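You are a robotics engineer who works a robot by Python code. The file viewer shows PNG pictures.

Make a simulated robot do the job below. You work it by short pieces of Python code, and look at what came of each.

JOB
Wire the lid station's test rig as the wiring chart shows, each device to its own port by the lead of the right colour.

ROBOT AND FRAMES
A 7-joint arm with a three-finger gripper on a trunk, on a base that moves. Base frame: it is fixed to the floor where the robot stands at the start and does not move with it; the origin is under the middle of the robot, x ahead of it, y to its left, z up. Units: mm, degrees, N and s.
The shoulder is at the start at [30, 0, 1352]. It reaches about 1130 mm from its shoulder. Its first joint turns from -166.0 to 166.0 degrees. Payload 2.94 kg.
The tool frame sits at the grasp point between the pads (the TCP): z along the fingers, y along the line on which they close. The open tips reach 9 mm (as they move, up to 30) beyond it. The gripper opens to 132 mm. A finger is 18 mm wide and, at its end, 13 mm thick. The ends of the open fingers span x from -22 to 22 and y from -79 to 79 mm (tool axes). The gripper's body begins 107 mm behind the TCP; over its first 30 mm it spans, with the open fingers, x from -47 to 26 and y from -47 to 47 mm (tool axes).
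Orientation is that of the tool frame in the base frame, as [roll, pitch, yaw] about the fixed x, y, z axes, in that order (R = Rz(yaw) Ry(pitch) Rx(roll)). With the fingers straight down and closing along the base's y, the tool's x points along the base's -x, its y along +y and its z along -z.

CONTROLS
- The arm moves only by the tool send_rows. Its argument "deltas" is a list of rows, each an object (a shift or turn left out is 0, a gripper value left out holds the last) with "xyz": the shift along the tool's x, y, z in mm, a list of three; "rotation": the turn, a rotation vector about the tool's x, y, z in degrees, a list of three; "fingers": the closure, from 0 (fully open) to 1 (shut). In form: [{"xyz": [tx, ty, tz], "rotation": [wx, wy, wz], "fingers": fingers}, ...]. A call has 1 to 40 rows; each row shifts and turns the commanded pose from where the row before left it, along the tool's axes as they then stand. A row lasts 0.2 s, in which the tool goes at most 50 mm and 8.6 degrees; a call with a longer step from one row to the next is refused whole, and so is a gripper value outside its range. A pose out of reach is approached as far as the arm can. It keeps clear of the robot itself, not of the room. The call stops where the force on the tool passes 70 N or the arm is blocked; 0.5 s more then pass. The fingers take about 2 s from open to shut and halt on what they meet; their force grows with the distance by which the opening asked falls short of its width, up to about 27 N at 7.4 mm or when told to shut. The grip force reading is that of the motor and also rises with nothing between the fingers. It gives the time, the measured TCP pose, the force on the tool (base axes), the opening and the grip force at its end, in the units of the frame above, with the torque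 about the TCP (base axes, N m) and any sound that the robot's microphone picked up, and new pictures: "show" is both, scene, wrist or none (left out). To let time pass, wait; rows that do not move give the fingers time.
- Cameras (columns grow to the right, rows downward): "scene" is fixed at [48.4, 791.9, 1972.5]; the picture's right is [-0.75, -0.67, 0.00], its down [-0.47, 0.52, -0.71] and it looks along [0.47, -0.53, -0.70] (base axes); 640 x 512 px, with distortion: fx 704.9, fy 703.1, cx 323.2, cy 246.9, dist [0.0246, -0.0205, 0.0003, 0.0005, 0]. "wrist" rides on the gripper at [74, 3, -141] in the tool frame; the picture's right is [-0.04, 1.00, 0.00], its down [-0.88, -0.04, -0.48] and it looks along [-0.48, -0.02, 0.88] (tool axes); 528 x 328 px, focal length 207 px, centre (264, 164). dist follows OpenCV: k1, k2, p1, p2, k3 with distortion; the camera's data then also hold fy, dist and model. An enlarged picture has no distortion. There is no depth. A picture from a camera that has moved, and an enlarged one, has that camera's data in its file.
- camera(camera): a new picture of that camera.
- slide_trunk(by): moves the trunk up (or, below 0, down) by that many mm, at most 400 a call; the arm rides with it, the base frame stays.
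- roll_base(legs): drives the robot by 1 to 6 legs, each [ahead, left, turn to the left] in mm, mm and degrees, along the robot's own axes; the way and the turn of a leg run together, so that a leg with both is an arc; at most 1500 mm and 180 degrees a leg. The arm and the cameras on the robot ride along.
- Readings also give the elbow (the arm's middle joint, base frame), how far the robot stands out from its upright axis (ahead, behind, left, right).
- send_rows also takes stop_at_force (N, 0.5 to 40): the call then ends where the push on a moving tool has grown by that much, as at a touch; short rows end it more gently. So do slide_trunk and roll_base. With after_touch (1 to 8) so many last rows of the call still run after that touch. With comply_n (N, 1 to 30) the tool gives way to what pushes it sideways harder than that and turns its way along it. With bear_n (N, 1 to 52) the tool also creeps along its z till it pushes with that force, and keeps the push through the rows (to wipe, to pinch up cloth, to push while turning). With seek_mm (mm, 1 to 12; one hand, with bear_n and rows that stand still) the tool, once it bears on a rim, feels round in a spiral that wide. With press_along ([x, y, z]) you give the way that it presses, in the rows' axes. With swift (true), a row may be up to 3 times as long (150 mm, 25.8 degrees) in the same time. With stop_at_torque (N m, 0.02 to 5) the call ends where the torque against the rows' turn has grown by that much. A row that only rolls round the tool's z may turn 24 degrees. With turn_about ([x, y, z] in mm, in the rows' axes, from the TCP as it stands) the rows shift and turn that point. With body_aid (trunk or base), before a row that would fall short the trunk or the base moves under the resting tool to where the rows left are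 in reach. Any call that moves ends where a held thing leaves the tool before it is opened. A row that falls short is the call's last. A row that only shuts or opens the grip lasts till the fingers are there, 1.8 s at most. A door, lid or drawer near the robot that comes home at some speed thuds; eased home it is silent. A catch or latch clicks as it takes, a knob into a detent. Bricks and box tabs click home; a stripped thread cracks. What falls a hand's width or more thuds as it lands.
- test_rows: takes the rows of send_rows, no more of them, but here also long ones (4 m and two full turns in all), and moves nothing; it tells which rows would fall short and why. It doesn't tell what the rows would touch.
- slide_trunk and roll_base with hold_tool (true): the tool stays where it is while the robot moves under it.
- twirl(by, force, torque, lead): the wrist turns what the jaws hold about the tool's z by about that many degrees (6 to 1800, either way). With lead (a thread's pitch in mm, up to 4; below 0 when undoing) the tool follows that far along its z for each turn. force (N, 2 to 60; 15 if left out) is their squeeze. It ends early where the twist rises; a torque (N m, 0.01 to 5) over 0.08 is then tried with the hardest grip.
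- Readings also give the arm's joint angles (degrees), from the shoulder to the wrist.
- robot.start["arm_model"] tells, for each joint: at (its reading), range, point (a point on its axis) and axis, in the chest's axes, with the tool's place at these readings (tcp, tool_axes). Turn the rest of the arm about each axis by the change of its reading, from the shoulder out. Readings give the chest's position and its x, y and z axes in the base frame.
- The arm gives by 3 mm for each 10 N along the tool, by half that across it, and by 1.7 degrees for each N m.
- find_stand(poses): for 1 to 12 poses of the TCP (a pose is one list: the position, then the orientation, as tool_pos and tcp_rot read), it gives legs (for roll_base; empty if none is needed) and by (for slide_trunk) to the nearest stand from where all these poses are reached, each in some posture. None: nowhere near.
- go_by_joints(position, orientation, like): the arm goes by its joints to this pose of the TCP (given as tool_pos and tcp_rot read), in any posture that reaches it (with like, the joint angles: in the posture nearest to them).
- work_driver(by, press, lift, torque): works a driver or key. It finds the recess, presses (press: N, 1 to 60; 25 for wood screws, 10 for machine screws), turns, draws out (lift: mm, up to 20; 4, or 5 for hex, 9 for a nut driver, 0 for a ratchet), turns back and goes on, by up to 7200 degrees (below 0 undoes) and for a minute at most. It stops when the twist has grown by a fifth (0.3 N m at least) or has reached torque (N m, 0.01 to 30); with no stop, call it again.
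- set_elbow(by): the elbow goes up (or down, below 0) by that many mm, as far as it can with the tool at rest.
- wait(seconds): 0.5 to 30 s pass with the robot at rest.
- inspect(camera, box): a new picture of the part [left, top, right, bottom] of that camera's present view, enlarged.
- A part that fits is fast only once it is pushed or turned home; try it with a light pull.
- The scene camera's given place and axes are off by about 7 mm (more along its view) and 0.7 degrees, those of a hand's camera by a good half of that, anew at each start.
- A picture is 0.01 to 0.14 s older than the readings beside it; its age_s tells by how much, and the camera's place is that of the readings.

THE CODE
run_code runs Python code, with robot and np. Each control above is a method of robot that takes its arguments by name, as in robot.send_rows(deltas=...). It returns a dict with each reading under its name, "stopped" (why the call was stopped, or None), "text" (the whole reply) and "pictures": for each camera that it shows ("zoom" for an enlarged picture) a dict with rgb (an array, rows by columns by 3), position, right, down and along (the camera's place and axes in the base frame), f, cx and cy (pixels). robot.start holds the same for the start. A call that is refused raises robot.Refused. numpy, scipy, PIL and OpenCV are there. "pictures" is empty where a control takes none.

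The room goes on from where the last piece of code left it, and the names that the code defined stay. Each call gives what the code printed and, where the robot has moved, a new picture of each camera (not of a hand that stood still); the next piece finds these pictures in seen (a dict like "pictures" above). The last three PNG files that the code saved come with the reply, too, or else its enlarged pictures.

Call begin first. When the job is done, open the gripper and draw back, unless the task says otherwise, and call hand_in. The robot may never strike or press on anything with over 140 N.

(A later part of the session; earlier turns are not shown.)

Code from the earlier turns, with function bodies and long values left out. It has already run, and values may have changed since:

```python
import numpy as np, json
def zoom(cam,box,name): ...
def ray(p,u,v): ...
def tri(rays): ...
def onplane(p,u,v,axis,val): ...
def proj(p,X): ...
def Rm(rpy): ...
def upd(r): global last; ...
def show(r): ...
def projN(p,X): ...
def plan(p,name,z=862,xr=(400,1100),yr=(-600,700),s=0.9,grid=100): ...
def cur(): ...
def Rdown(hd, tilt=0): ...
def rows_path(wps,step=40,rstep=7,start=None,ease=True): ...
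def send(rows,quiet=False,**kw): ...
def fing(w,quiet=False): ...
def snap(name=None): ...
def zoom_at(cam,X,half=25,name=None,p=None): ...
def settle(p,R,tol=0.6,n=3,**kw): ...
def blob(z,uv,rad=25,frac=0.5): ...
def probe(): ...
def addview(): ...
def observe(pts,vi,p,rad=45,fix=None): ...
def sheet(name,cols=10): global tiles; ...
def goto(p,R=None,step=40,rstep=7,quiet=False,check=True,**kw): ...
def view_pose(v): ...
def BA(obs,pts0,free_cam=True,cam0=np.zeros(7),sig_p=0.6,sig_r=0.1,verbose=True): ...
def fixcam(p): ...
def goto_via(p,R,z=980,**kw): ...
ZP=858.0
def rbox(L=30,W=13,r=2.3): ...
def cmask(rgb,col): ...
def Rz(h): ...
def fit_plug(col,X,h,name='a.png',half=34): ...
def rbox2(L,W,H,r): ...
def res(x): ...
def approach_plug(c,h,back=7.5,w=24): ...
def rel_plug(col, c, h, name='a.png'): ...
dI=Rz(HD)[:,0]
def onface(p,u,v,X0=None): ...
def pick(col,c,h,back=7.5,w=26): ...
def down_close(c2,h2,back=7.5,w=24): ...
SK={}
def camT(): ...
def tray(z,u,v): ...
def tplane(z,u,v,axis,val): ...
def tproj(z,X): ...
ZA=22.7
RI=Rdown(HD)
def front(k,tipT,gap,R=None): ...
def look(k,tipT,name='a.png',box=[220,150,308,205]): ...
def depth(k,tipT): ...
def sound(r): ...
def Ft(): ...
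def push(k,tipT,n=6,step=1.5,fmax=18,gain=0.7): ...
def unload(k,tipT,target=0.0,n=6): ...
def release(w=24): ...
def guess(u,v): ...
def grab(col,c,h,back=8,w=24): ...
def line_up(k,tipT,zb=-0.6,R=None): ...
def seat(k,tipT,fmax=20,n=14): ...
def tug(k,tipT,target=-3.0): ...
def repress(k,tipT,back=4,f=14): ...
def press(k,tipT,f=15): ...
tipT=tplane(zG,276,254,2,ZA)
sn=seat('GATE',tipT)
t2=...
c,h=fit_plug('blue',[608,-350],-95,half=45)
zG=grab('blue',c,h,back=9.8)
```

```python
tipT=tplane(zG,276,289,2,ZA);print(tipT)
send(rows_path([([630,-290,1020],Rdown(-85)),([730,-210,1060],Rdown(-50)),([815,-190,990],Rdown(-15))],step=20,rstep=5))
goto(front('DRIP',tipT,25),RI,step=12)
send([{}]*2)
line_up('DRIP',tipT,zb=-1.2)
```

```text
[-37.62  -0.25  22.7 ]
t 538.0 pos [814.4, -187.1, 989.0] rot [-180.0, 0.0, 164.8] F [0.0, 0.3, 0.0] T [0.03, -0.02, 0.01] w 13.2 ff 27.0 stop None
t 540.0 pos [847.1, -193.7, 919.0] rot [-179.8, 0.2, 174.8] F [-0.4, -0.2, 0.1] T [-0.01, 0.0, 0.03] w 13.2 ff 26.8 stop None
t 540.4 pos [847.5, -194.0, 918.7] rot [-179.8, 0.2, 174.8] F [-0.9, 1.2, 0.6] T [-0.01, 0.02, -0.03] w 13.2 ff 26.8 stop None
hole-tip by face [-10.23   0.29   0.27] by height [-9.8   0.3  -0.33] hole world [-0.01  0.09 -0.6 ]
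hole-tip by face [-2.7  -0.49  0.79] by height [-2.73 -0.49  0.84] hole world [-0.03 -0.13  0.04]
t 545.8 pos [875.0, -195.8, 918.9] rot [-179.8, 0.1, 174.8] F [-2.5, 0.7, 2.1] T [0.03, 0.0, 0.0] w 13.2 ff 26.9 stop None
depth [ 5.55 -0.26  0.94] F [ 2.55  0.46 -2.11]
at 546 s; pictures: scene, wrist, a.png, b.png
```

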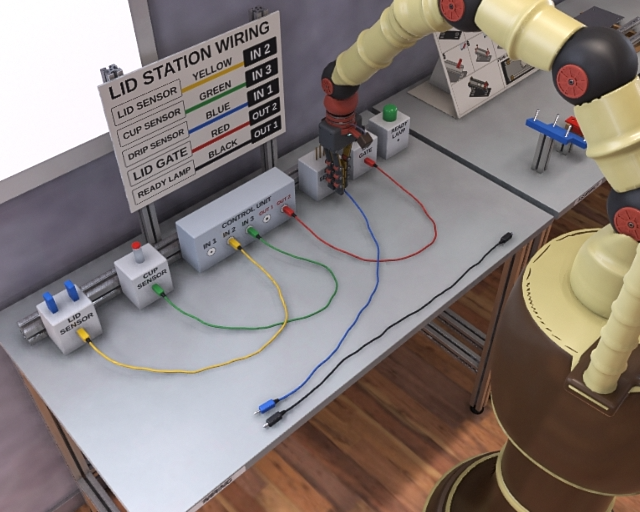

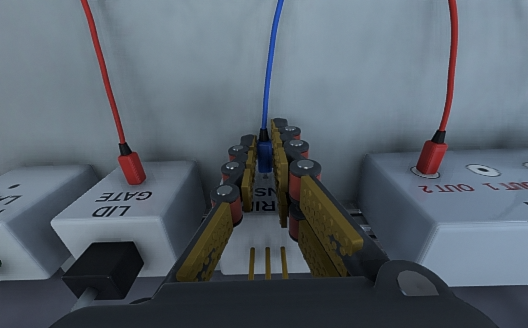

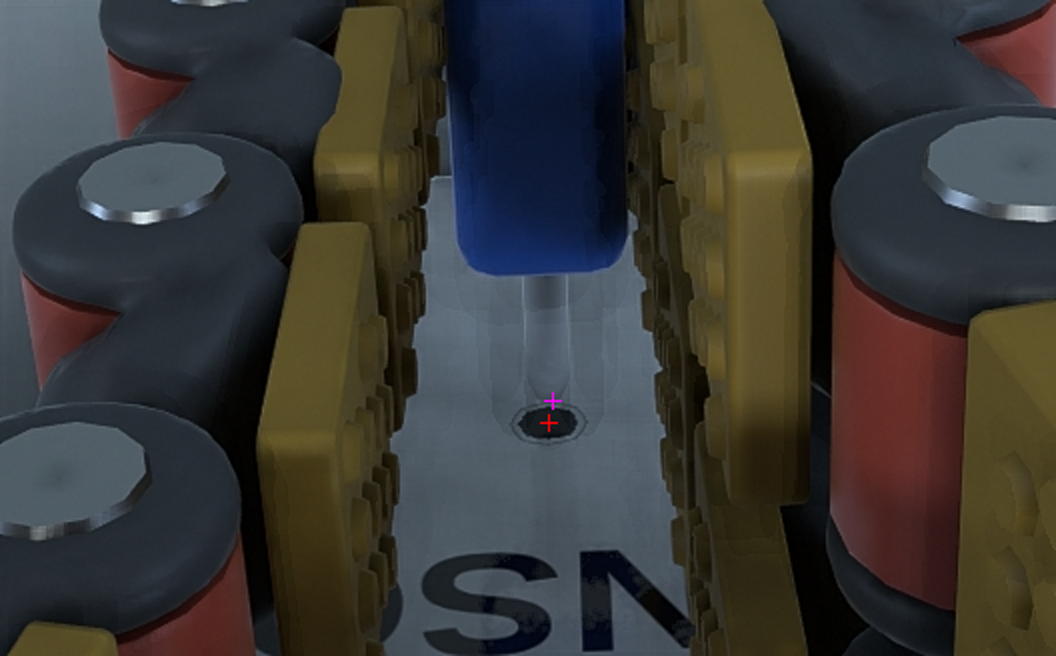

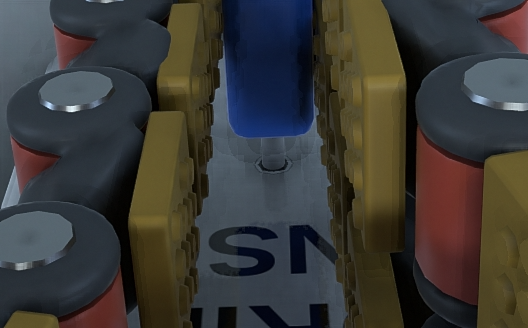

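```python
def finish(k,tipT):
    sn=seat(k,tipT);print('snap',sn)
    if not sn: return False
    press(k,tipT)
    zoom('wrist',[220,135,308,190],'b.png')
    if not tug(k,tipT): return False
    unload(k,tipT,n=4)
    release(); fing(40)
    return True
ok=finish('DRIP',tipT)
if ok:
    goto([740,30,1000],Rdown(30))
    zoom_at('scene',SK['DRIP']-20*dI,35,'c.png')
```

```text
depth [ 6.63 -0.47  0.77] F tool [ 3.17  0.62 -0.1 ] []
depth [ 6.89 -0.44  0.81] F tool [ 4.27  1.72 -0.4 ] []
depth [8.86 0.13 1.18] F tool [ 6.8   0.68 -1.47] []
depth [7.59 0.64 1.11] F tool [ 8.1   0.49 -3.04] []
depth [7.85 0.66 1.84] F tool [ 9.01  0.51 -3.02] []
depth [9.76 0.29 1.65] F tool [12.21  0.2  -2.83] []
depth [12.08  1.11  1.78] F tool [ 6.89 -0.33  0.77] ['heard: snap']
depth [11.85  0.05  1.08] F tool [8.59 0.82 1.34] []
depth [12.26 -0.01  1.08] F tool [13.22  0.41 -1.49] []
snap True
depth [12.22 -0.01  1.02] F tool [14.64  0.48 -1.94] []
  depth [12.38  0.12  1.18] F tool [11.65 -0.01 -0.48] []
  depth [12.32 -0.02  1.14] F tool [3.1  0.22 3.23] []
  depth [12.23  0.06  1.14] F tool [-1.65 -0.35  3.09] []
  depth [12.23  0.06  1.14] F tool [-2.75 -0.25  3.89] []
held True F [-0.04  0.8   3.9 ]
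  depth [12.3   0.04  1.18] F tool [1.14 0.5  2.51] []
  depth [12.3  -0.03  1.18] F tool [ 3.95 -0.66  1.62] []
  depth [12.26 -0.05  1.21] F tool [-2.37 -1.57  3.8 ] []
  depth [12.26 -0.05  1.21] F tool [-0.79 -1.93  0.91] []
t 568.1 pos [855.1, -194.0, 984.7] rot [-179.8, -0.2, 174.6] F [-0.1, -0.2, -0.3] T [0.02, 0.0, 0.0] w 24.0 ff 0.0 stop None
t 569.5 pos [855.0, -193.6, 984.9] rot [-179.8, -0.2, 174.6] F [0.6, 0.2, -1.0] T [0.01, 0.0, -0.01] w 39.9 ff 0.1 stop None
t 571.5 pos [739.2, 30.4, 999.8] rot [-179.7, 0.1, -149.8] F [-0.4, 0.1, 0.0] T [0.02, -0.01, 0.0] w 39.9 ff 0.1 stop None
at 572 s; pictures: scene, wrist, a.png, b.png, c.png
```

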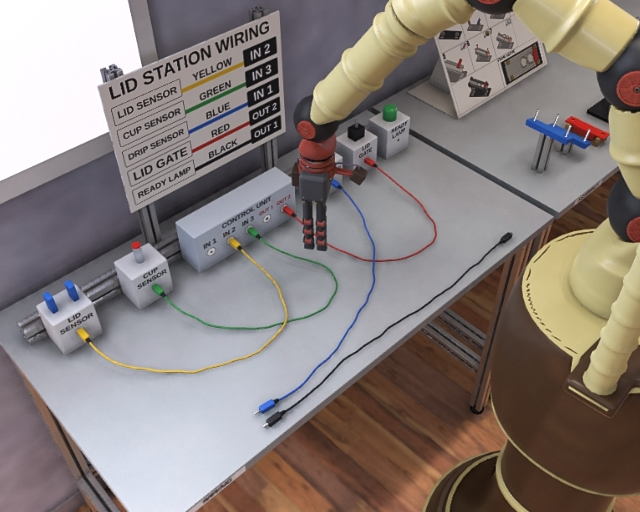

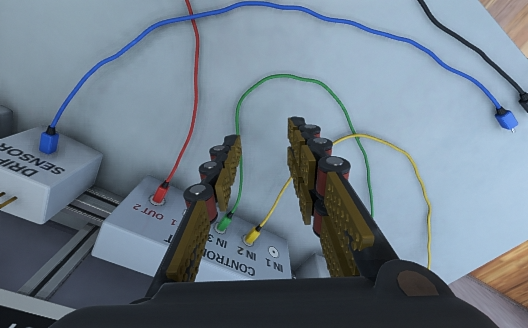

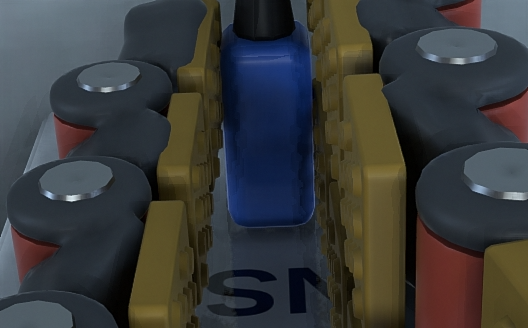

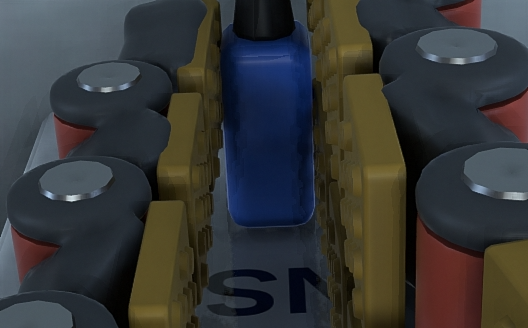

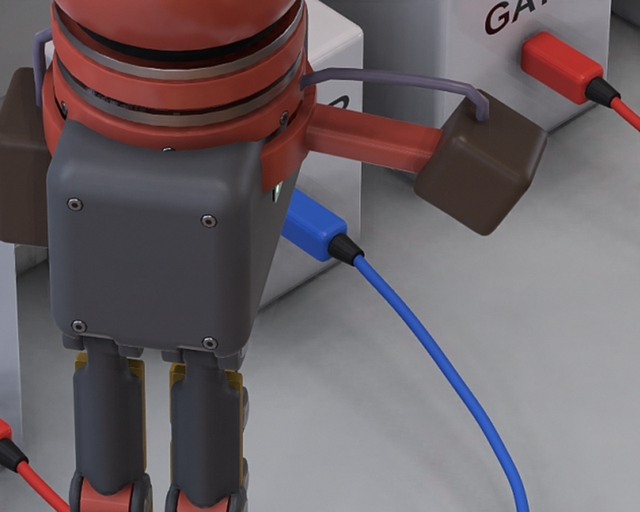

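```python
X=guess(266,406);print(X)
goto([X[0]-2,X[1]-8,975],Rdown(75))
goto([X[0]-2,X[1]-8,925],Rdown(75));send([{}],quiet=True)
c,h=fit_plug('blue',X,75,half=45)
```

```text
[599.63 329.64]
t 573.9 pos [599.1, 320.4, 977.4] rot [179.6, 0.1, -105.4] F [0.2, -0.2, -0.2] T [0.02, -0.01, 0.01] w 39.9 ff 0.1 stop None
t 575.0 pos [598.7, 324.4, 925.3] rot [179.8, 0.4, -104.9] F [-0.9, -0.5, -0.3] T [0.06, 0.0, -0.02] w 39.9 ff 0.1 stop None
blue centre [595.21 333.69 858.  ] heading 76.8 grow px -2.0 rms 1.25
at 576 s; pictures: scene, wrist, a.png
```

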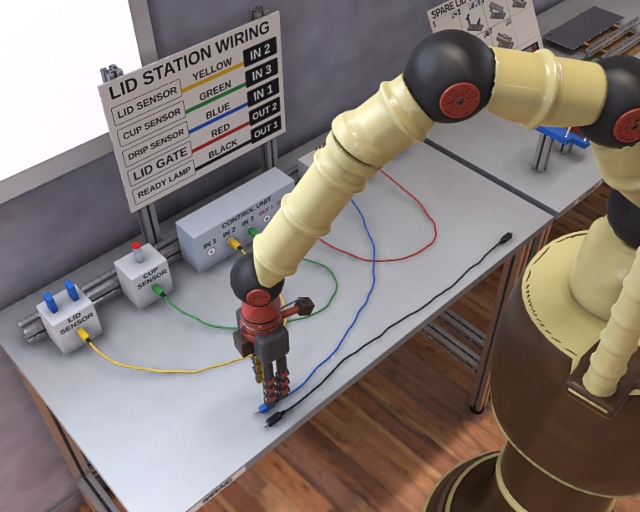

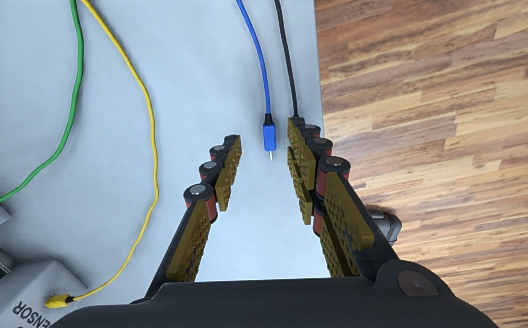

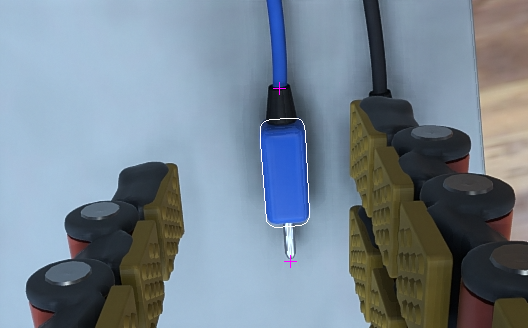

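```python
zG=grab('blue',c,h,back=9.5,w=19)
```

```text
blue centre [595.62 334.28 858.  ] heading 77.2 grow px -3.6 rms 2.06
rel [-10.76   0.9   38.  ] dh 0.5666752020061381
t 581.3 pos [592.5, 325.8, 880.8] rot [-179.9, 0.3, -102.9] F [-0.2, -0.4, 0.8] T [0.03, 0.0, -0.01] w 19.1 ff 0.1 stop stopped in row 7: the force on the tool changed by as much as was asked; the commanded pose now lies on the row's line, as far along as the tool got
t 583.3 pos [593.1, 325.8, 883.3] rot [-179.9, 0.2, -102.9] F [0.7, -0.1, 0.2] T [-0.02, 0.0, 0.02] w 13.0 ff 26.7 stop None
t 584.4 pos [593.9, 326.4, 912.6] rot [-180.0, 0.2, -102.9] F [-0.2, 0.0, -0.7] T [-0.01, 0.0, -0.01] w 13.0 ff 26.7 stop None
at 584 s; pictures: scene, wrist, a.png, b.png, c.png
```

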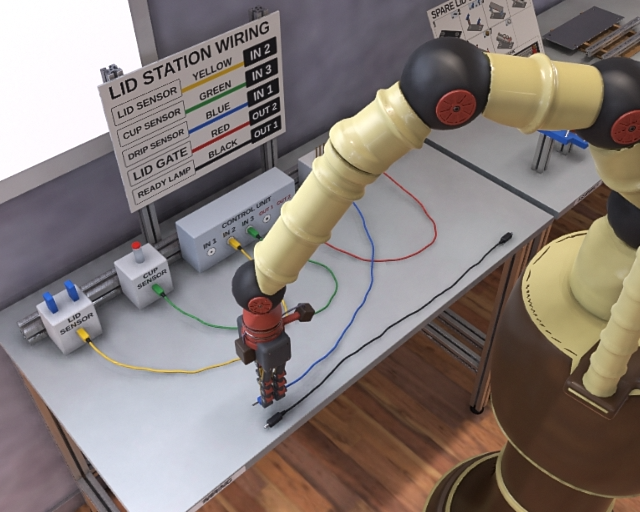

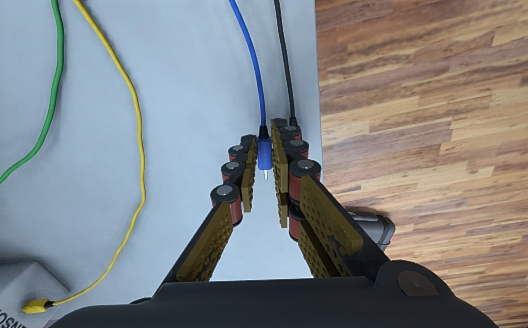

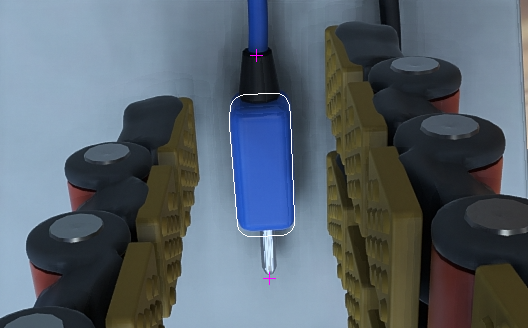

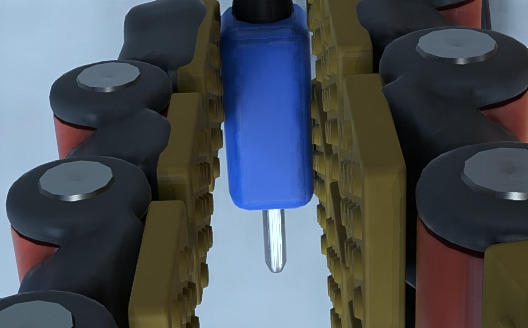

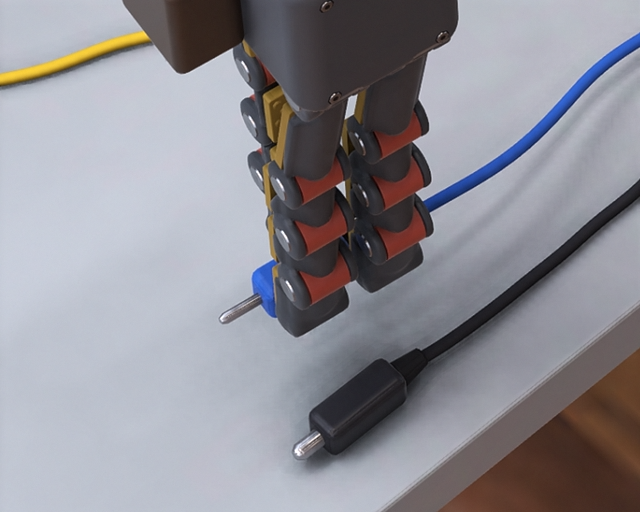

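```python
goto([640,310,905],Rdown(70),step=12)
goto([640,310,890],Rdown(70),step=8)
r=send([{'xyz':[0,0,1]}]*12,stop_at_force=2.0)
fing(26)
send([{'xyz':[0,0,-13]}]*3+[{}])
fing(40)
c,h=fit_plug('blue',[643,319],70,half=45)
zG=grab('blue',c,h,back=9.8)
```

```text
t 585.8 pos [639.9, 307.6, 905.8] rot [179.8, 0.3, -109.9] F [-0.3, -0.1, -0.3] T [0.01, -0.02, 0.04] w 13.0 ff 26.5 stop None
t 586.7 pos [639.0, 312.1, 889.6] rot [-179.7, -0.1, -109.8] F [-0.7, 0.8, 0.1] T [-0.01, 0.02, -0.01] w 13.0 ff 26.6 stop None
t 589.0 pos [639.7, 311.4, 883.6] rot [-179.7, 0.0, -109.8] F [-0.3, -1.0, 0.6] T [0.0, -0.03, 0.0] w 13.0 ff 26.6 stop stopped in row 9: the force on the tool changed by as much as was asked; the commanded pose now lies on the row's line, as far along as the tool got
t 589.8 pos [639.3, 311.5, 882.2] rot [-179.7, -0.1, -109.8] F [-0.1, 0.0, 0.2] T [-0.01, 0.0, -0.01] w 26.1 ff 0.1 stop None
t 590.9 pos [640.2, 312.6, 920.6] rot [-179.7, -0.1, -109.8] F [0.1, -0.6, -0.4] T [0.02, 0.02, 0.0] w 26.1 ff 0.0 stop None
t 591.6 pos [639.8, 312.5, 920.6] rot [-179.8, -0.1, -109.8] F [0.4, 0.9, 0.3] T [-0.01, 0.01, -0.03] w 40.0 ff 0.0 stop None
blue centre [641.88 319.59 858.  ] heading 69.7 grow px -2.3 rms 1.31
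blue centre [641.73 319.58 858.  ] heading 69.9 grow px -3.6 rms 1.95
rel [-6.29 -0.27 37.59] dh 0.5957758587582589
t 597.4 pos [639.2, 308.1, 879.6] rot [179.7, -0.1, -110.2] F [-0.1, -0.8, -0.7] T [-0.03, -0.02, 0.03] w 26.1 ff 0.2 stop stopped in row 9: the force on the tool changed by as much as was asked; the commanded pose now lies on the row's line, as far along as the tool got
t 600.2 pos [637.4, 307.8, 880.9] rot [179.7, -0.2, -110.2] F [0.3, -0.4, -0.5] T [0.0, 0.03, 0.0] w 12.7 ff 27.2 stop None
t 601.2 pos [638.7, 307.9, 911.9] rot [179.7, -0.1, -110.2] F [-0.1, -0.1, -0.9] T [0.03, -0.02, 0.03] w 12.7 ff 27.1 stop None
at 601 s; pictures: scene, wrist, a.png, b.png, c.png
```

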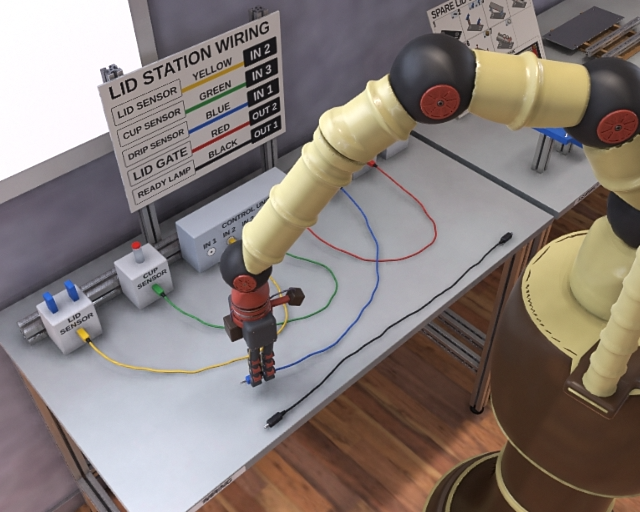

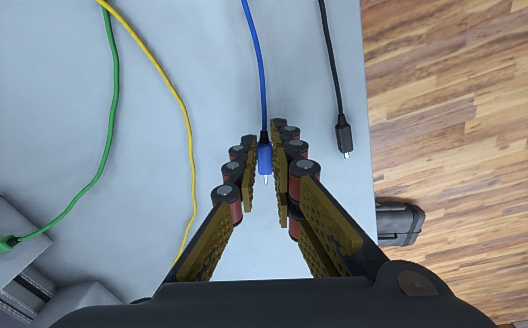

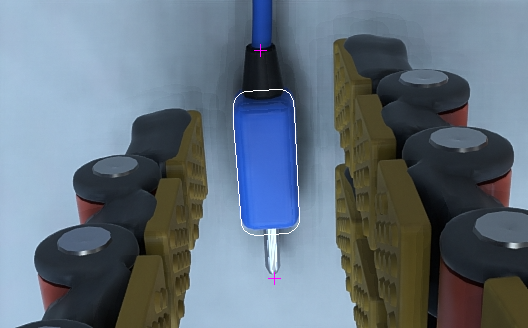

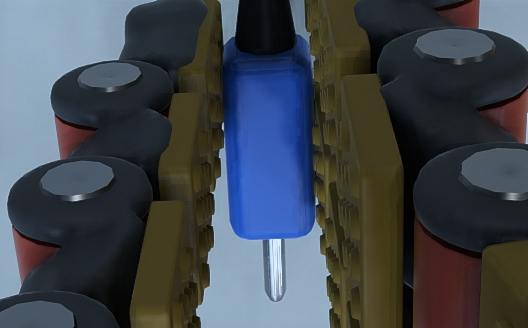

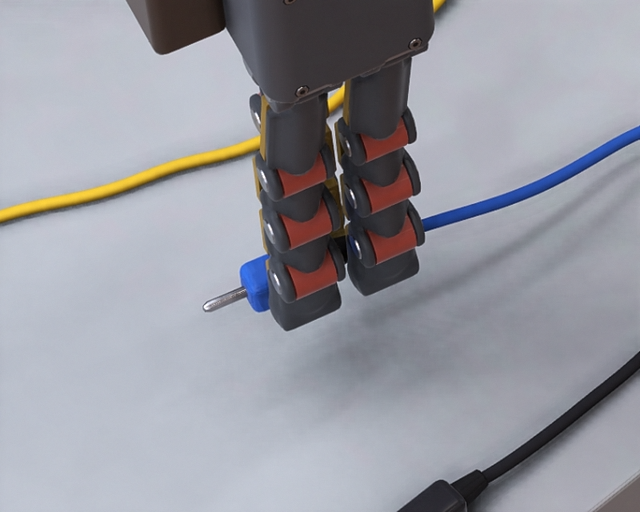

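```python
tipT=tplane(zG,275,300,2,ZA);print(tipT)
send(rows_path([([660,250,1020],Rdown(65)),([760,180,1060],Rdown(35)),([845,162,990],Rdown(5))],step=20,rstep=5))
goto(front('IN1',tipT,25),RI,step=12)
send([{}]*2)
line_up('IN1',tipT,zb=-1.2)
```

```text
[-39.7  -0.5  22.7]
t 605.8 pos [844.7, 163.3, 989.4] rot [-179.6, 0.3, -174.7] F [-0.2, -0.3, 0.0] T [-0.02, -0.04, 0.0] w 12.7 ff 27.0 stop None
t 607.7 pos [877.6, 161.6, 918.4] rot [179.8, 0.0, 174.4] F [0.2, -0.3, -0.6] T [-0.01, 0.0, 0.0] w 12.7 ff 27.1 stop None
t 608.2 pos [877.3, 161.6, 918.5] rot [179.8, -0.1, 174.4] F [-0.2, 0.0, -1.0] T [0.0, 0.03, 0.03] w 12.7 ff 27.0 stop None
hole-tip by face [-8.09 -0.73 -0.37] by height [-8.44 -0.74  0.11] hole world [-0.08 -0.67  0.48]
hole-tip by face [-4.21  0.68  2.18] by height [-2.95  0.71  0.38] hole world [-0.06 -0.42 -1.81]
t 613.4 pos [905.1, 157.4, 919.7] rot [179.8, -0.2, 174.3] F [-2.8, -0.9, 2.1] T [-0.04, 0.04, -0.04] w 12.7 ff 26.8 stop None
depth [ 3.92 -1.08  1.53] F [ 2.7  -1.17 -2.09]
at 613 s; pictures: scene, wrist, a.png, b.png
```

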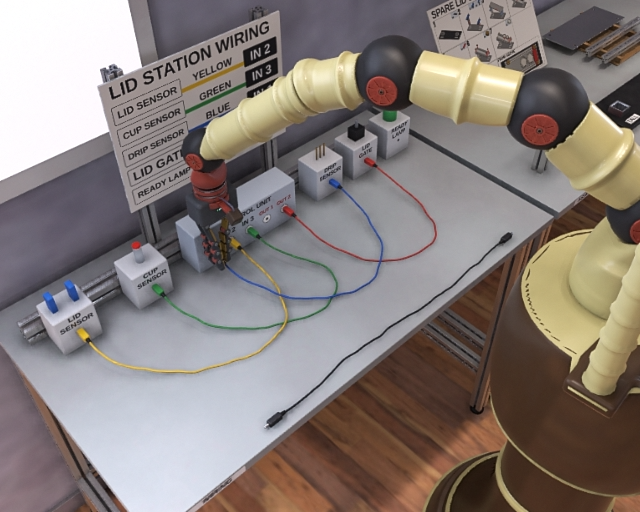

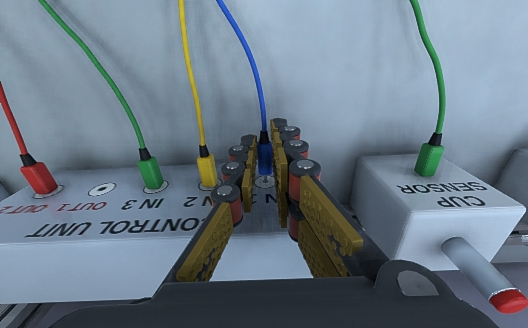

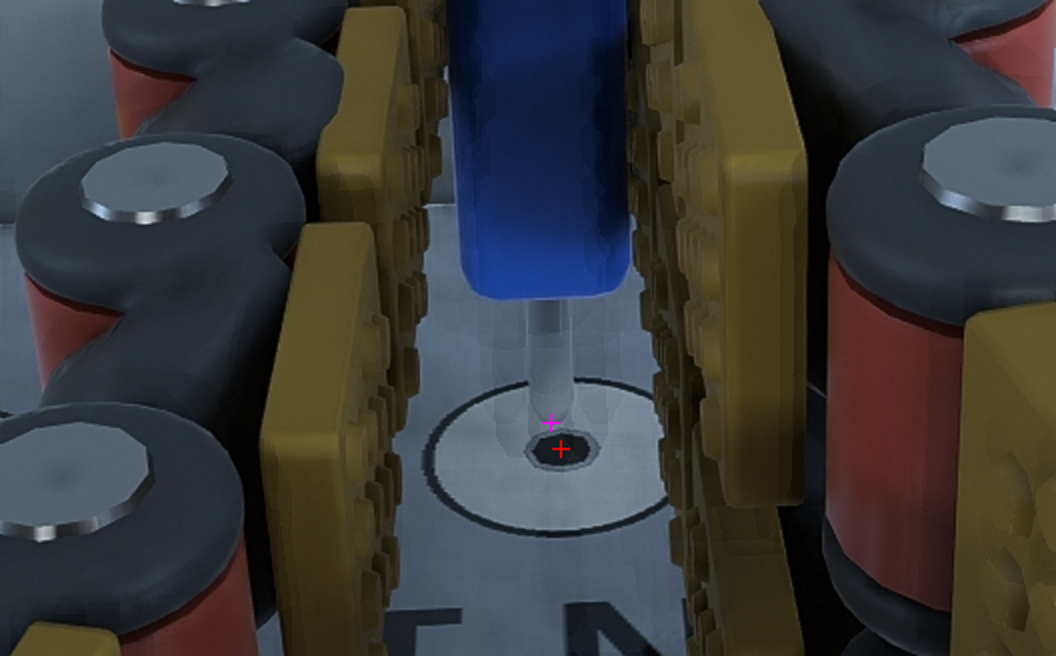

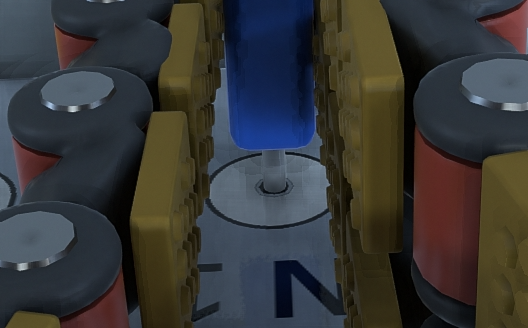

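```python
ok=finish('IN1',tipT)
if ok:
    goto([700,260,1000],Rdown(50))
    X=guess(274,420);print(X)
    goto([X[0]-2,X[1]-8,975],Rdown(88))
    zoom_at('scene',SK['IN2']-20*dI,42,'c.png')
    goto([X[0]-2,X[1]-8,925],Rdown(88));send([{}],quiet=True)
    c,h=fit_plug('black',X,88,half=45)
```

```text
depth [5.3  0.6  0.99] F tool [2.83 0.23 1.02] []
depth [ 6.25 -1.52  1.36] F tool [3.24 0.29 0.32] []
depth [ 7.87 -1.06  0.39] F tool [ 4.99 -0.47 -2.27] []
depth [ 7.28 -1.23  1.29] F tool [ 6.99 -1.59 -1.75] []
depth [ 9.03 -0.05  0.53] F tool [ 8.79 -0.66 -1.72] []
depth [ 9.31 -1.19  1.32] F tool [12.1  -0.9  -1.93] []
depth [10.4  -0.98  1.12] F tool [ 8.63 -0.06  0.82] []
depth [13.27 -1.48  1.52] F tool [ 8.39 -0.31  1.22] ['heard: snap']
depth [13.57 -1.45  1.42] F tool [12.3  -0.78 -1.23] []
snap True
depth [13.63 -1.37  1.45] F tool [12.63 -0.39 -0.3 ] []
depth [13.69 -1.47  1.48] F tool [16.36 -0.67 -2.41] []
  depth [13.71 -1.48  1.49] F tool [10.45  0.2   1.53] []
  depth [13.61 -1.37  1.39] F tool [5.39 0.88 1.87] []
  depth [13.68 -1.52  1.56] F tool [-0.44  0.83  4.2 ] []
  depth [13.66 -1.49  1.6 ] F tool [-4.17  1.67  6.1 ] []
held True F [-1.8   1.34  5.2 ]
  depth [13.62 -1.52  1.53] F tool [-1.48  0.42  3.3 ] []
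  depth [13.61 -1.5   1.53] F tool [ 2.68 -0.36 -1.29] []
  depth [13.56 -1.4   1.46] F tool [ 2.66 -0.56 -0.49] []
  depth [13.61 -1.43  1.43] F tool [ 0.06  0.6  -0.3 ] []
t 635.5 pos [887.7, 160.2, 984.6] rot [179.8, -0.1, 174.5] F [-0.2, -0.6, 0.4] T [0.0, -0.02, -0.02] w 24.1 ff 0.1 stop None
t 636.2 pos [888.0, 160.2, 984.1] rot [179.9, -0.2, 174.5] F [0.3, -0.5, -0.3] T [-0.01, 0.01, 0.02] w 39.8 ff 0.0 stop None
t 638.5 pos [699.7, 257.6, 1002.6] rot [-179.9, 0.0, -129.8] F [-0.5, -0.6, -0.5] T [0.03, 0.05, -0.05] w 39.8 ff 0.0 stop None
[568.36 340.68]
t 640.1 pos [563.9, 335.2, 972.2] rot [-179.7, 0.1, -92.2] F [-0.2, -0.2, 0.1] T [0.0, -0.01, 0.0] w 39.8 ff 0.1 stop None
t 641.0 pos [569.2, 332.6, 925.4] rot [179.7, -0.1, -91.8] F [0.6, -0.2, -0.2] T [-0.02, 0.03, -0.02] w 39.8 ff 0.0 stop None
black centre [565.4  341.67 858.  ] heading 84.6 grow px 0.2 rms 2.26
at 641 s; pictures: scene, wrist, b.png, c.png, a.png
```

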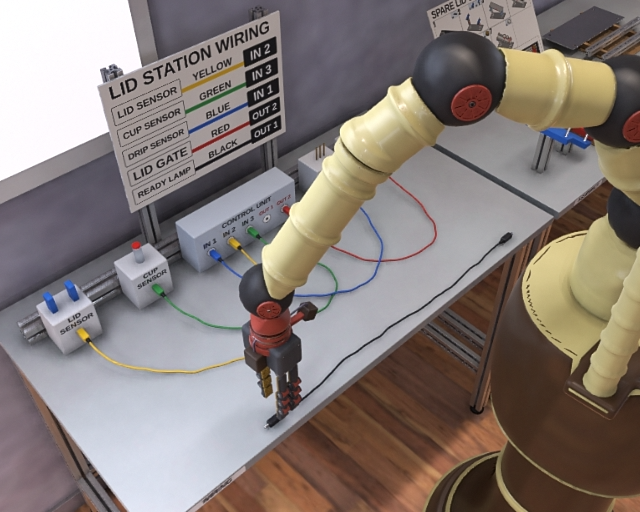

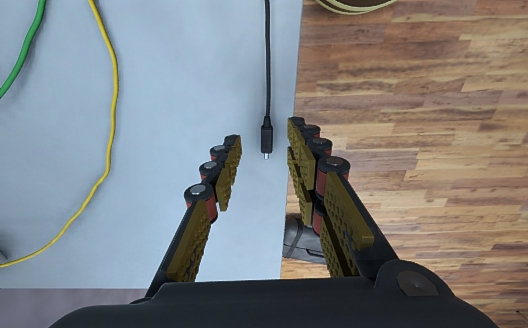

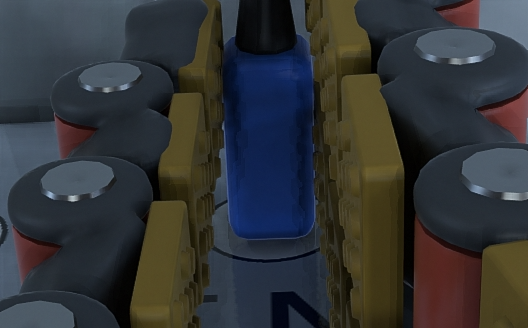

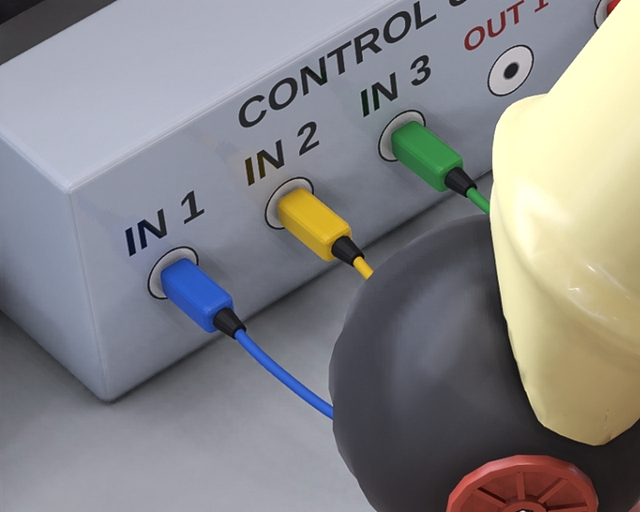

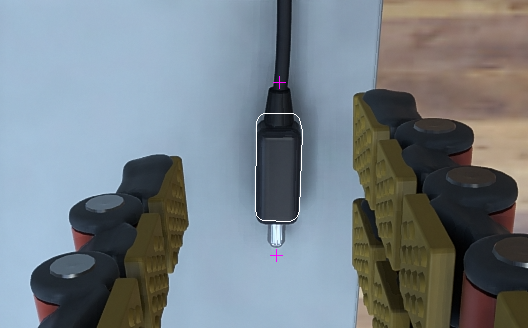

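```python
zG=grab('black',c,h,back=8.0)
```

```text
black centre [564.   332.62 858.  ] heading 118.1 grow px -35.3 rms 11.36
fit disagrees
at 643 s; pictures: scene, wrist, a.png
```

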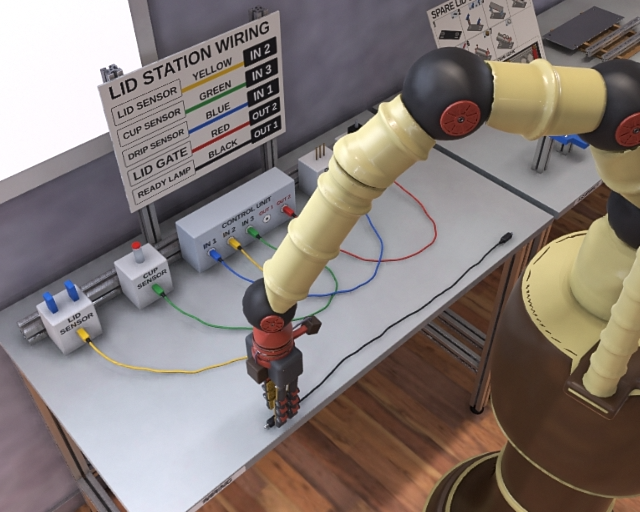

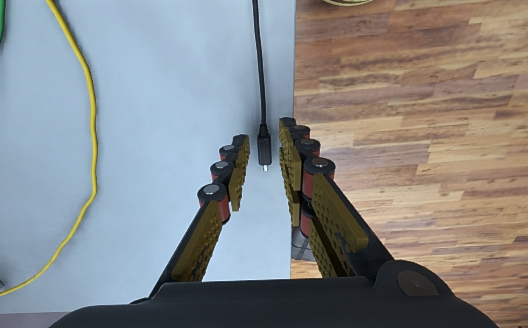

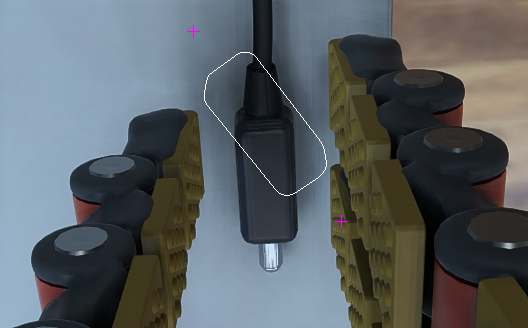

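```python
p=fixcam(snap()); z=fixcam(zoom_at('wrist',[c[0],c[1],ZP],38,'a.png',p))
a=onplane(z,271,269,2,ZP);b=onplane(z,261,67,2,ZP)
print(a,b,np.linalg.norm(a-b),np.degrees(np.arctan2(*(a-b)[[1,0]])))
q,Q=cur();print(Q.T@((a+b)/2-q), z['cx'],z['cy'])
```

```text
[567.92 368.47 858.  ] [563.22 319.96 858.  ] 48.740250505735226 84.47263610290305
[-10.57   0.11  40.22] 264.0 237.4
at 643 s; pictures: a.png
```

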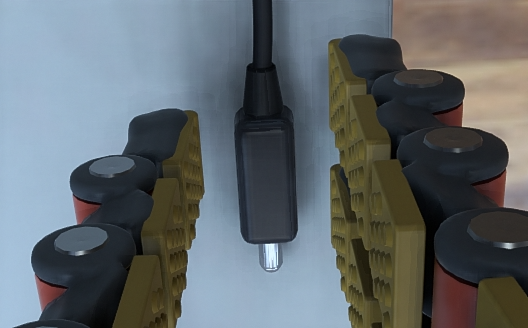

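```python
def after_grab():
    send([{'xyz':[0,0,-10]}]*3+[{}])
    z=zoom('wrist',[220,135,308,190],'b.png')
    zoom_at('scene',cur()[0]+[0,0,-10],42,'c.png')
    return z
if down_close((a+b)/2,84.5,back=10.0): zG=after_grab()
```

```text
rel [-10.57   0.11  40.22] dh 0.0
t 646.9 pos [565.8, 334.1, 878.6] rot [179.9, 0.1, -95.5] F [0.6, -0.7, -0.2] T [0.0, 0.03, 0.0] w 26.1 ff 0.1 stop stopped in row 12: the force on the tool changed by as much as was asked; the commanded pose now lies on the row's line, as far along as the tool got
t 649.1 pos [563.7, 334.8, 881.2] rot [179.8, 0.0, -95.5] F [0.3, 0.1, -0.6] T [0.02, -0.02, -0.02] w 13.3 ff 27.6 stop None
t 650.2 pos [564.0, 334.3, 909.4] rot [179.8, 0.0, -95.5] F [-0.4, -0.1, -0.2] T [0.04, -0.01, 0.0] w 13.3 ff 27.1 stop None
at 650 s; pictures: scene, wrist, b.png, c.png
```

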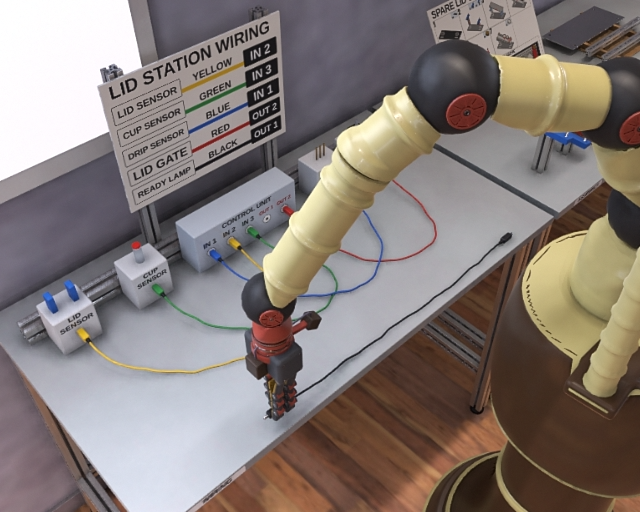

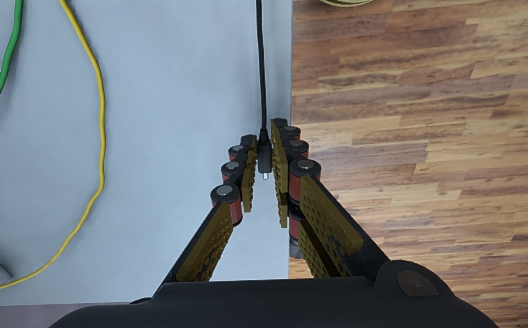

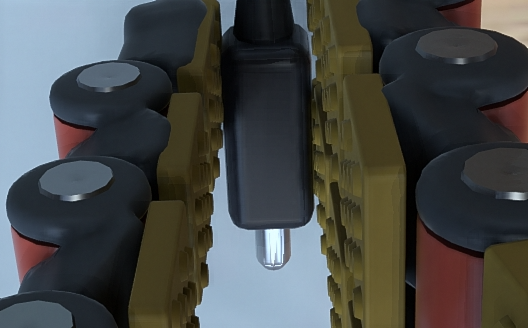

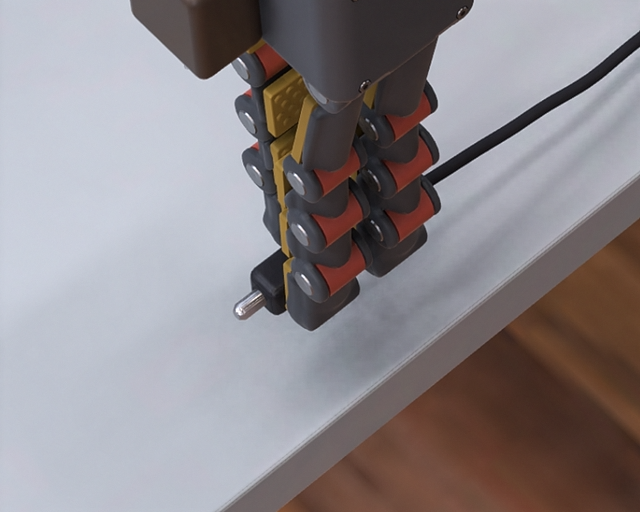

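```python
tipT=tplane(zG,274,266,2,ZA);print(tipT)
send(rows_path([([610,320,990],Rdown(78)),([720,290,1020],Rdown(60)),([820,220,1020],Rdown(50))],step=18,rstep=5))
send([{}]*2)
```

```text
[-33.3   -0.38  22.7 ]
t 654.7 pos [819.8, 219.0, 1024.9] rot [-179.6, 0.2, -129.8] F [0.0, -0.1, 0.1] T [0.01, -0.03, 0.0] w 13.3 ff 26.9 stop None
t 655.2 pos [819.5, 219.6, 1024.3] rot [-179.6, 0.2, -129.8] F [-0.4, 0.2, -0.4] T [-0.01, 0.02, 0.0] w 13.3 ff 26.9 stop None
at 655 s; pictures: scene, wrist
```

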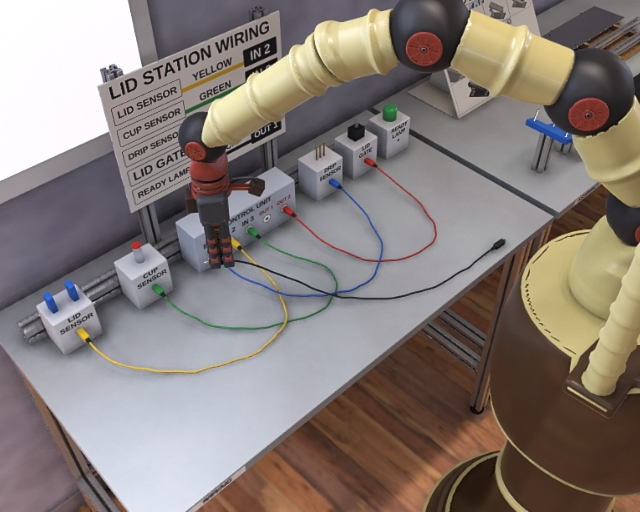

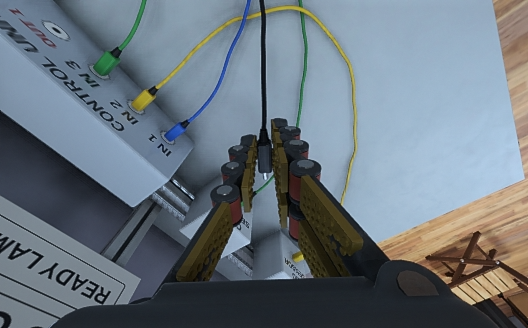

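```python
P=front('OUT1',tipT,16)
send(rows_path([([860,100,995],Rdown(10)),([P[0],P[1],965],RI)],step=16,rstep=5))
goto(P,RI,step=8,stop_at_force=3)
send([{}]*2)
line_up('OUT1',tipT,zb=-1.0)
```

```text
t 658.9 pos [875.6, 3.4, 962.3] rot [-179.9, -0.1, 174.3] F [-0.7, -0.8, -0.8] T [-0.01, -0.06, 0.02] w 12.7 ff 26.7 stop None
t 661.2 pos [879.2, 4.2, 917.6] rot [179.8, 0.2, 174.8] F [-0.2, 0.2, -0.1] T [-0.02, 0.01, 0.01] w 12.7 ff 26.9 stop None
t 661.7 pos [879.1, 4.0, 917.4] rot [179.9, 0.2, 174.8] F [0.4, -0.5, -0.6] T [0.0, 0.04, -0.02] w 12.7 ff 26.6 stop None
hole-tip by face [-8.49  0.01 -0.19] by height [-8.51  0.01 -0.16] hole world [0.03 0.43 0.03]
hole-tip by face [-4.49  0.32  1.01] by height [-5.16  0.3   2.  ] hole world [-0.    0.12  1.  ]
t 666.2 pos [894.7, 2.3, 920.6] rot [179.9, -0.3, 174.6] F [-4.8, 1.2, 0.3] T [0.06, 0.1, 0.04] w 13.3 ff 26.6 stop None
depth [1.87 0.45 2.4 ] F [ 4.89  0.74 -0.27]
at 666 s; pictures: scene, wrist, a.png, b.png
```

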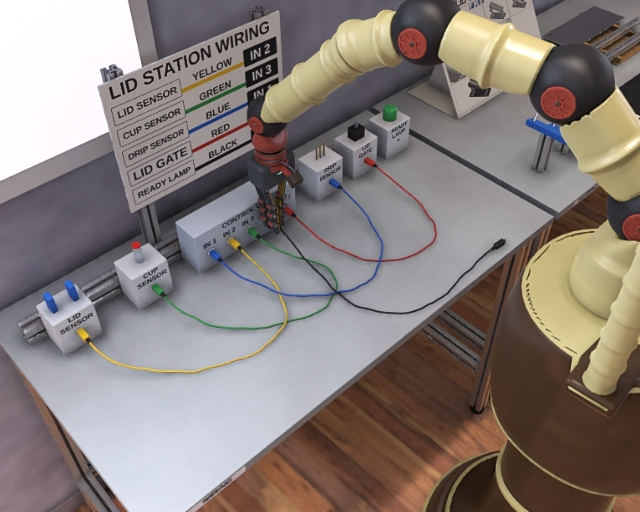

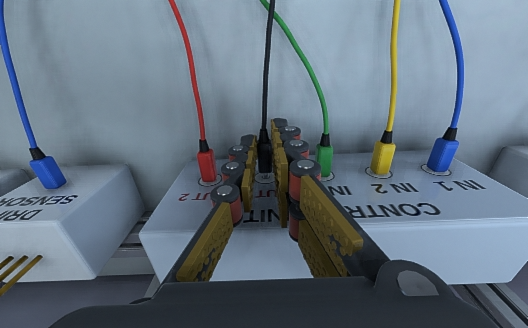

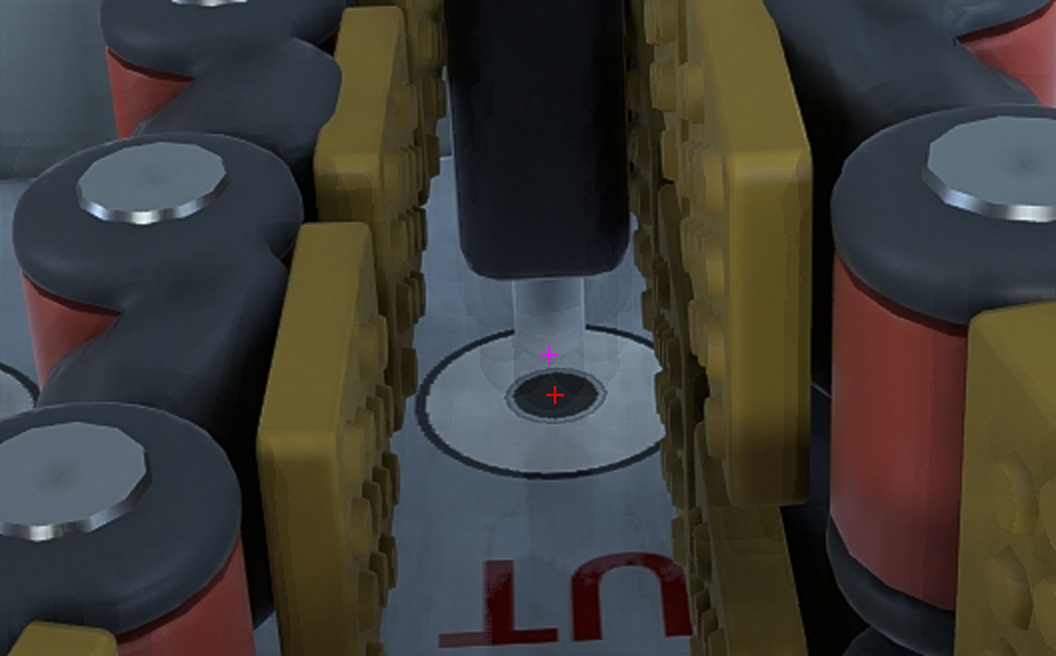

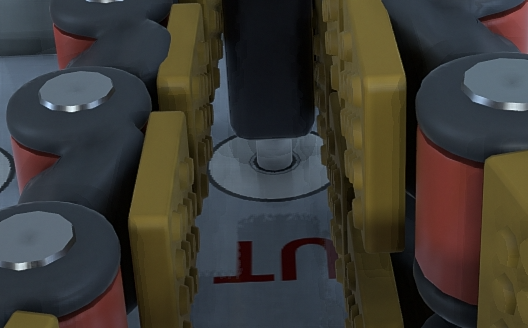

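```python
ok=finish('OUT1',tipT)
if ok:
    goto([720,-150,1000],Rdown(-50))
    X=guess(498,244);print(X)
    goto([X[0]-2,X[1]+8,975],Rdown(-95))
    zoom_at('scene',SK['OUT1']-20*dI,42,'c.png')
    goto([X[0]-2,X[1]+8,925],Rdown(-95));send([{}],quiet=True)
    p=fixcam(snap()); z=fixcam(zoom_at('wrist',[X[0],X[1],ZP],40,'a.png',p))
```

```text
depth [ 2.71 -0.92  1.78] F tool [ 5.95  0.04 -2.15] []
depth [ 4.14 -0.08  2.38] F tool [ 8.29  0.31 -2.73] []
depth [ 4.48 -0.42  2.37] F tool [10.73 -0.45 -1.87] []
depth [ 6.81 -0.66  1.47] F tool [ 8.31 -0.62 -2.6 ] []
depth [7.25 0.65 1.91] F tool [ 8.9  -0.27  1.03] ['heard: snap']
depth [8.26 0.65 1.31] F tool [9.49 1.6  0.23] []
depth [8.28 0.75 1.29] F tool [14.93  0.7   0.26] []
snap True
  depth [8.38 0.63 1.38] F tool [ 8.76  0.15 -0.52] []
  depth [8.27 0.62 1.28] F tool [ 2.68 -2.07  2.73] []
  depth [8.25 0.65 1.3 ] F tool [-3.21 -0.69  5.58] []
held True F [ 0.57 -1.16  3.7 ]
  depth [8.2  0.75 1.34] F tool [ 1.75 -1.38  2.81] []
  depth [8.24 0.75 1.3 ] F tool [ 2.93 -2.81  1.22] []
  depth [8.23 0.74 1.41] F tool [0.67 0.74 0.2 ] []
t 683.2 pos [873.6, 3.4, 985.7] rot [-180.0, 0.0, 174.4] F [-0.5, -0.7, -0.7] T [0.02, 0.02, -0.03] w 23.7 ff 0.1 stop None
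t 684.1 pos [873.2, 3.6, 985.1] rot [-179.9, -0.1, 174.4] F [-0.4, 0.5, -0.2] T [0.02, 0.0, -0.01] w 39.9 ff 0.0 stop None
t 686.1 pos [720.0, -151.5, 1001.1] rot [179.9, -0.1, 129.8] F [1.2, -0.1, 1.0] T [-0.05, 0.02, 0.03] w 39.9 ff 0.1 stop None
[ 510.43 -316.34]
t 688.8 pos [510.4, -308.0, 975.0] rot [-180.0, -0.1, 85.2] F [0.3, 0.0, 0.0] T [-0.03, 0.03, -0.01] w 39.9 ff 0.0 stop None
t 689.9 pos [505.7, -309.0, 924.3] rot [-180.0, -0.1, 85.2] F [-0.3, 0.2, -0.1] T [-0.01, 0.0, 0.01] w 39.9 ff 0.0 stop None
at 690 s; pictures: scene, wrist, b.png, c.png, a.png
```

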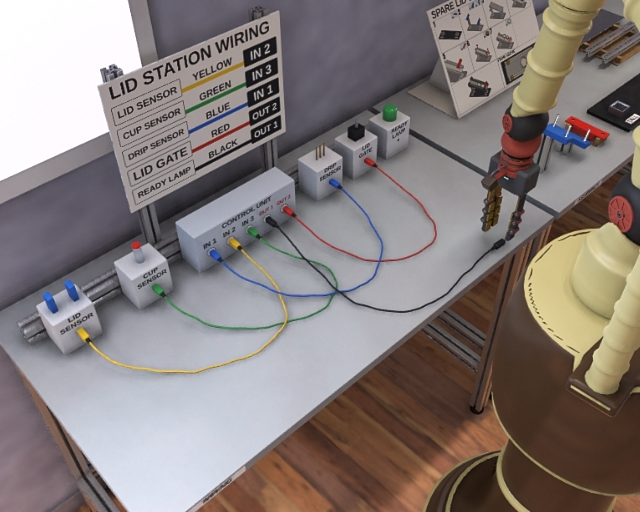

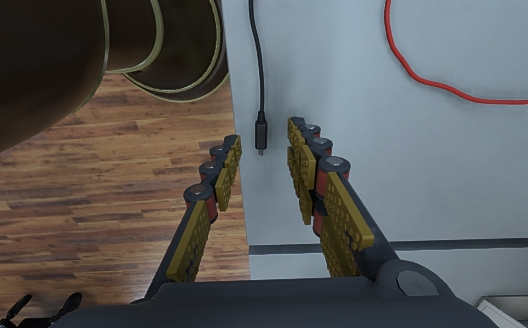

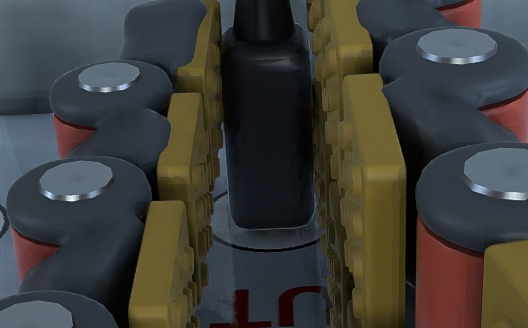

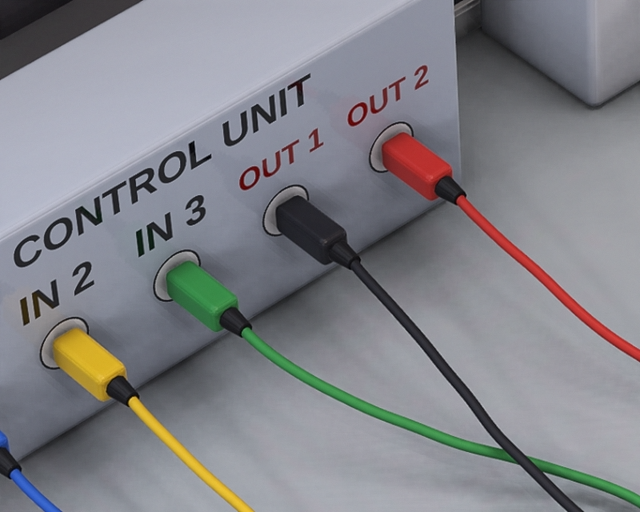

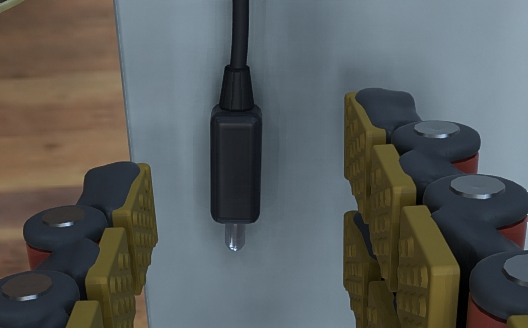

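```python
a=onplane(z,235,250,2,ZP);b=onplane(z,237,68,2,ZP)
h=np.degrees(np.arctan2(*(a-b)[[1,0]]));c=(a+b)/2
print(c,h,np.linalg.norm(a-b))
approach_plug(c,h,back=10,w=26)
p=fixcam(snap()); z=fixcam(zoom_at('wrist',c,38,'a.png',p))
print(proj(z,a),proj(z,b))
```

```text
[ 502.47 -314.78  858.  ] -98.5068441281167 49.024571666651724
[268.3  259.04] [259.33  53.58]
at 692 s; pictures: scene, wrist, a.png
```

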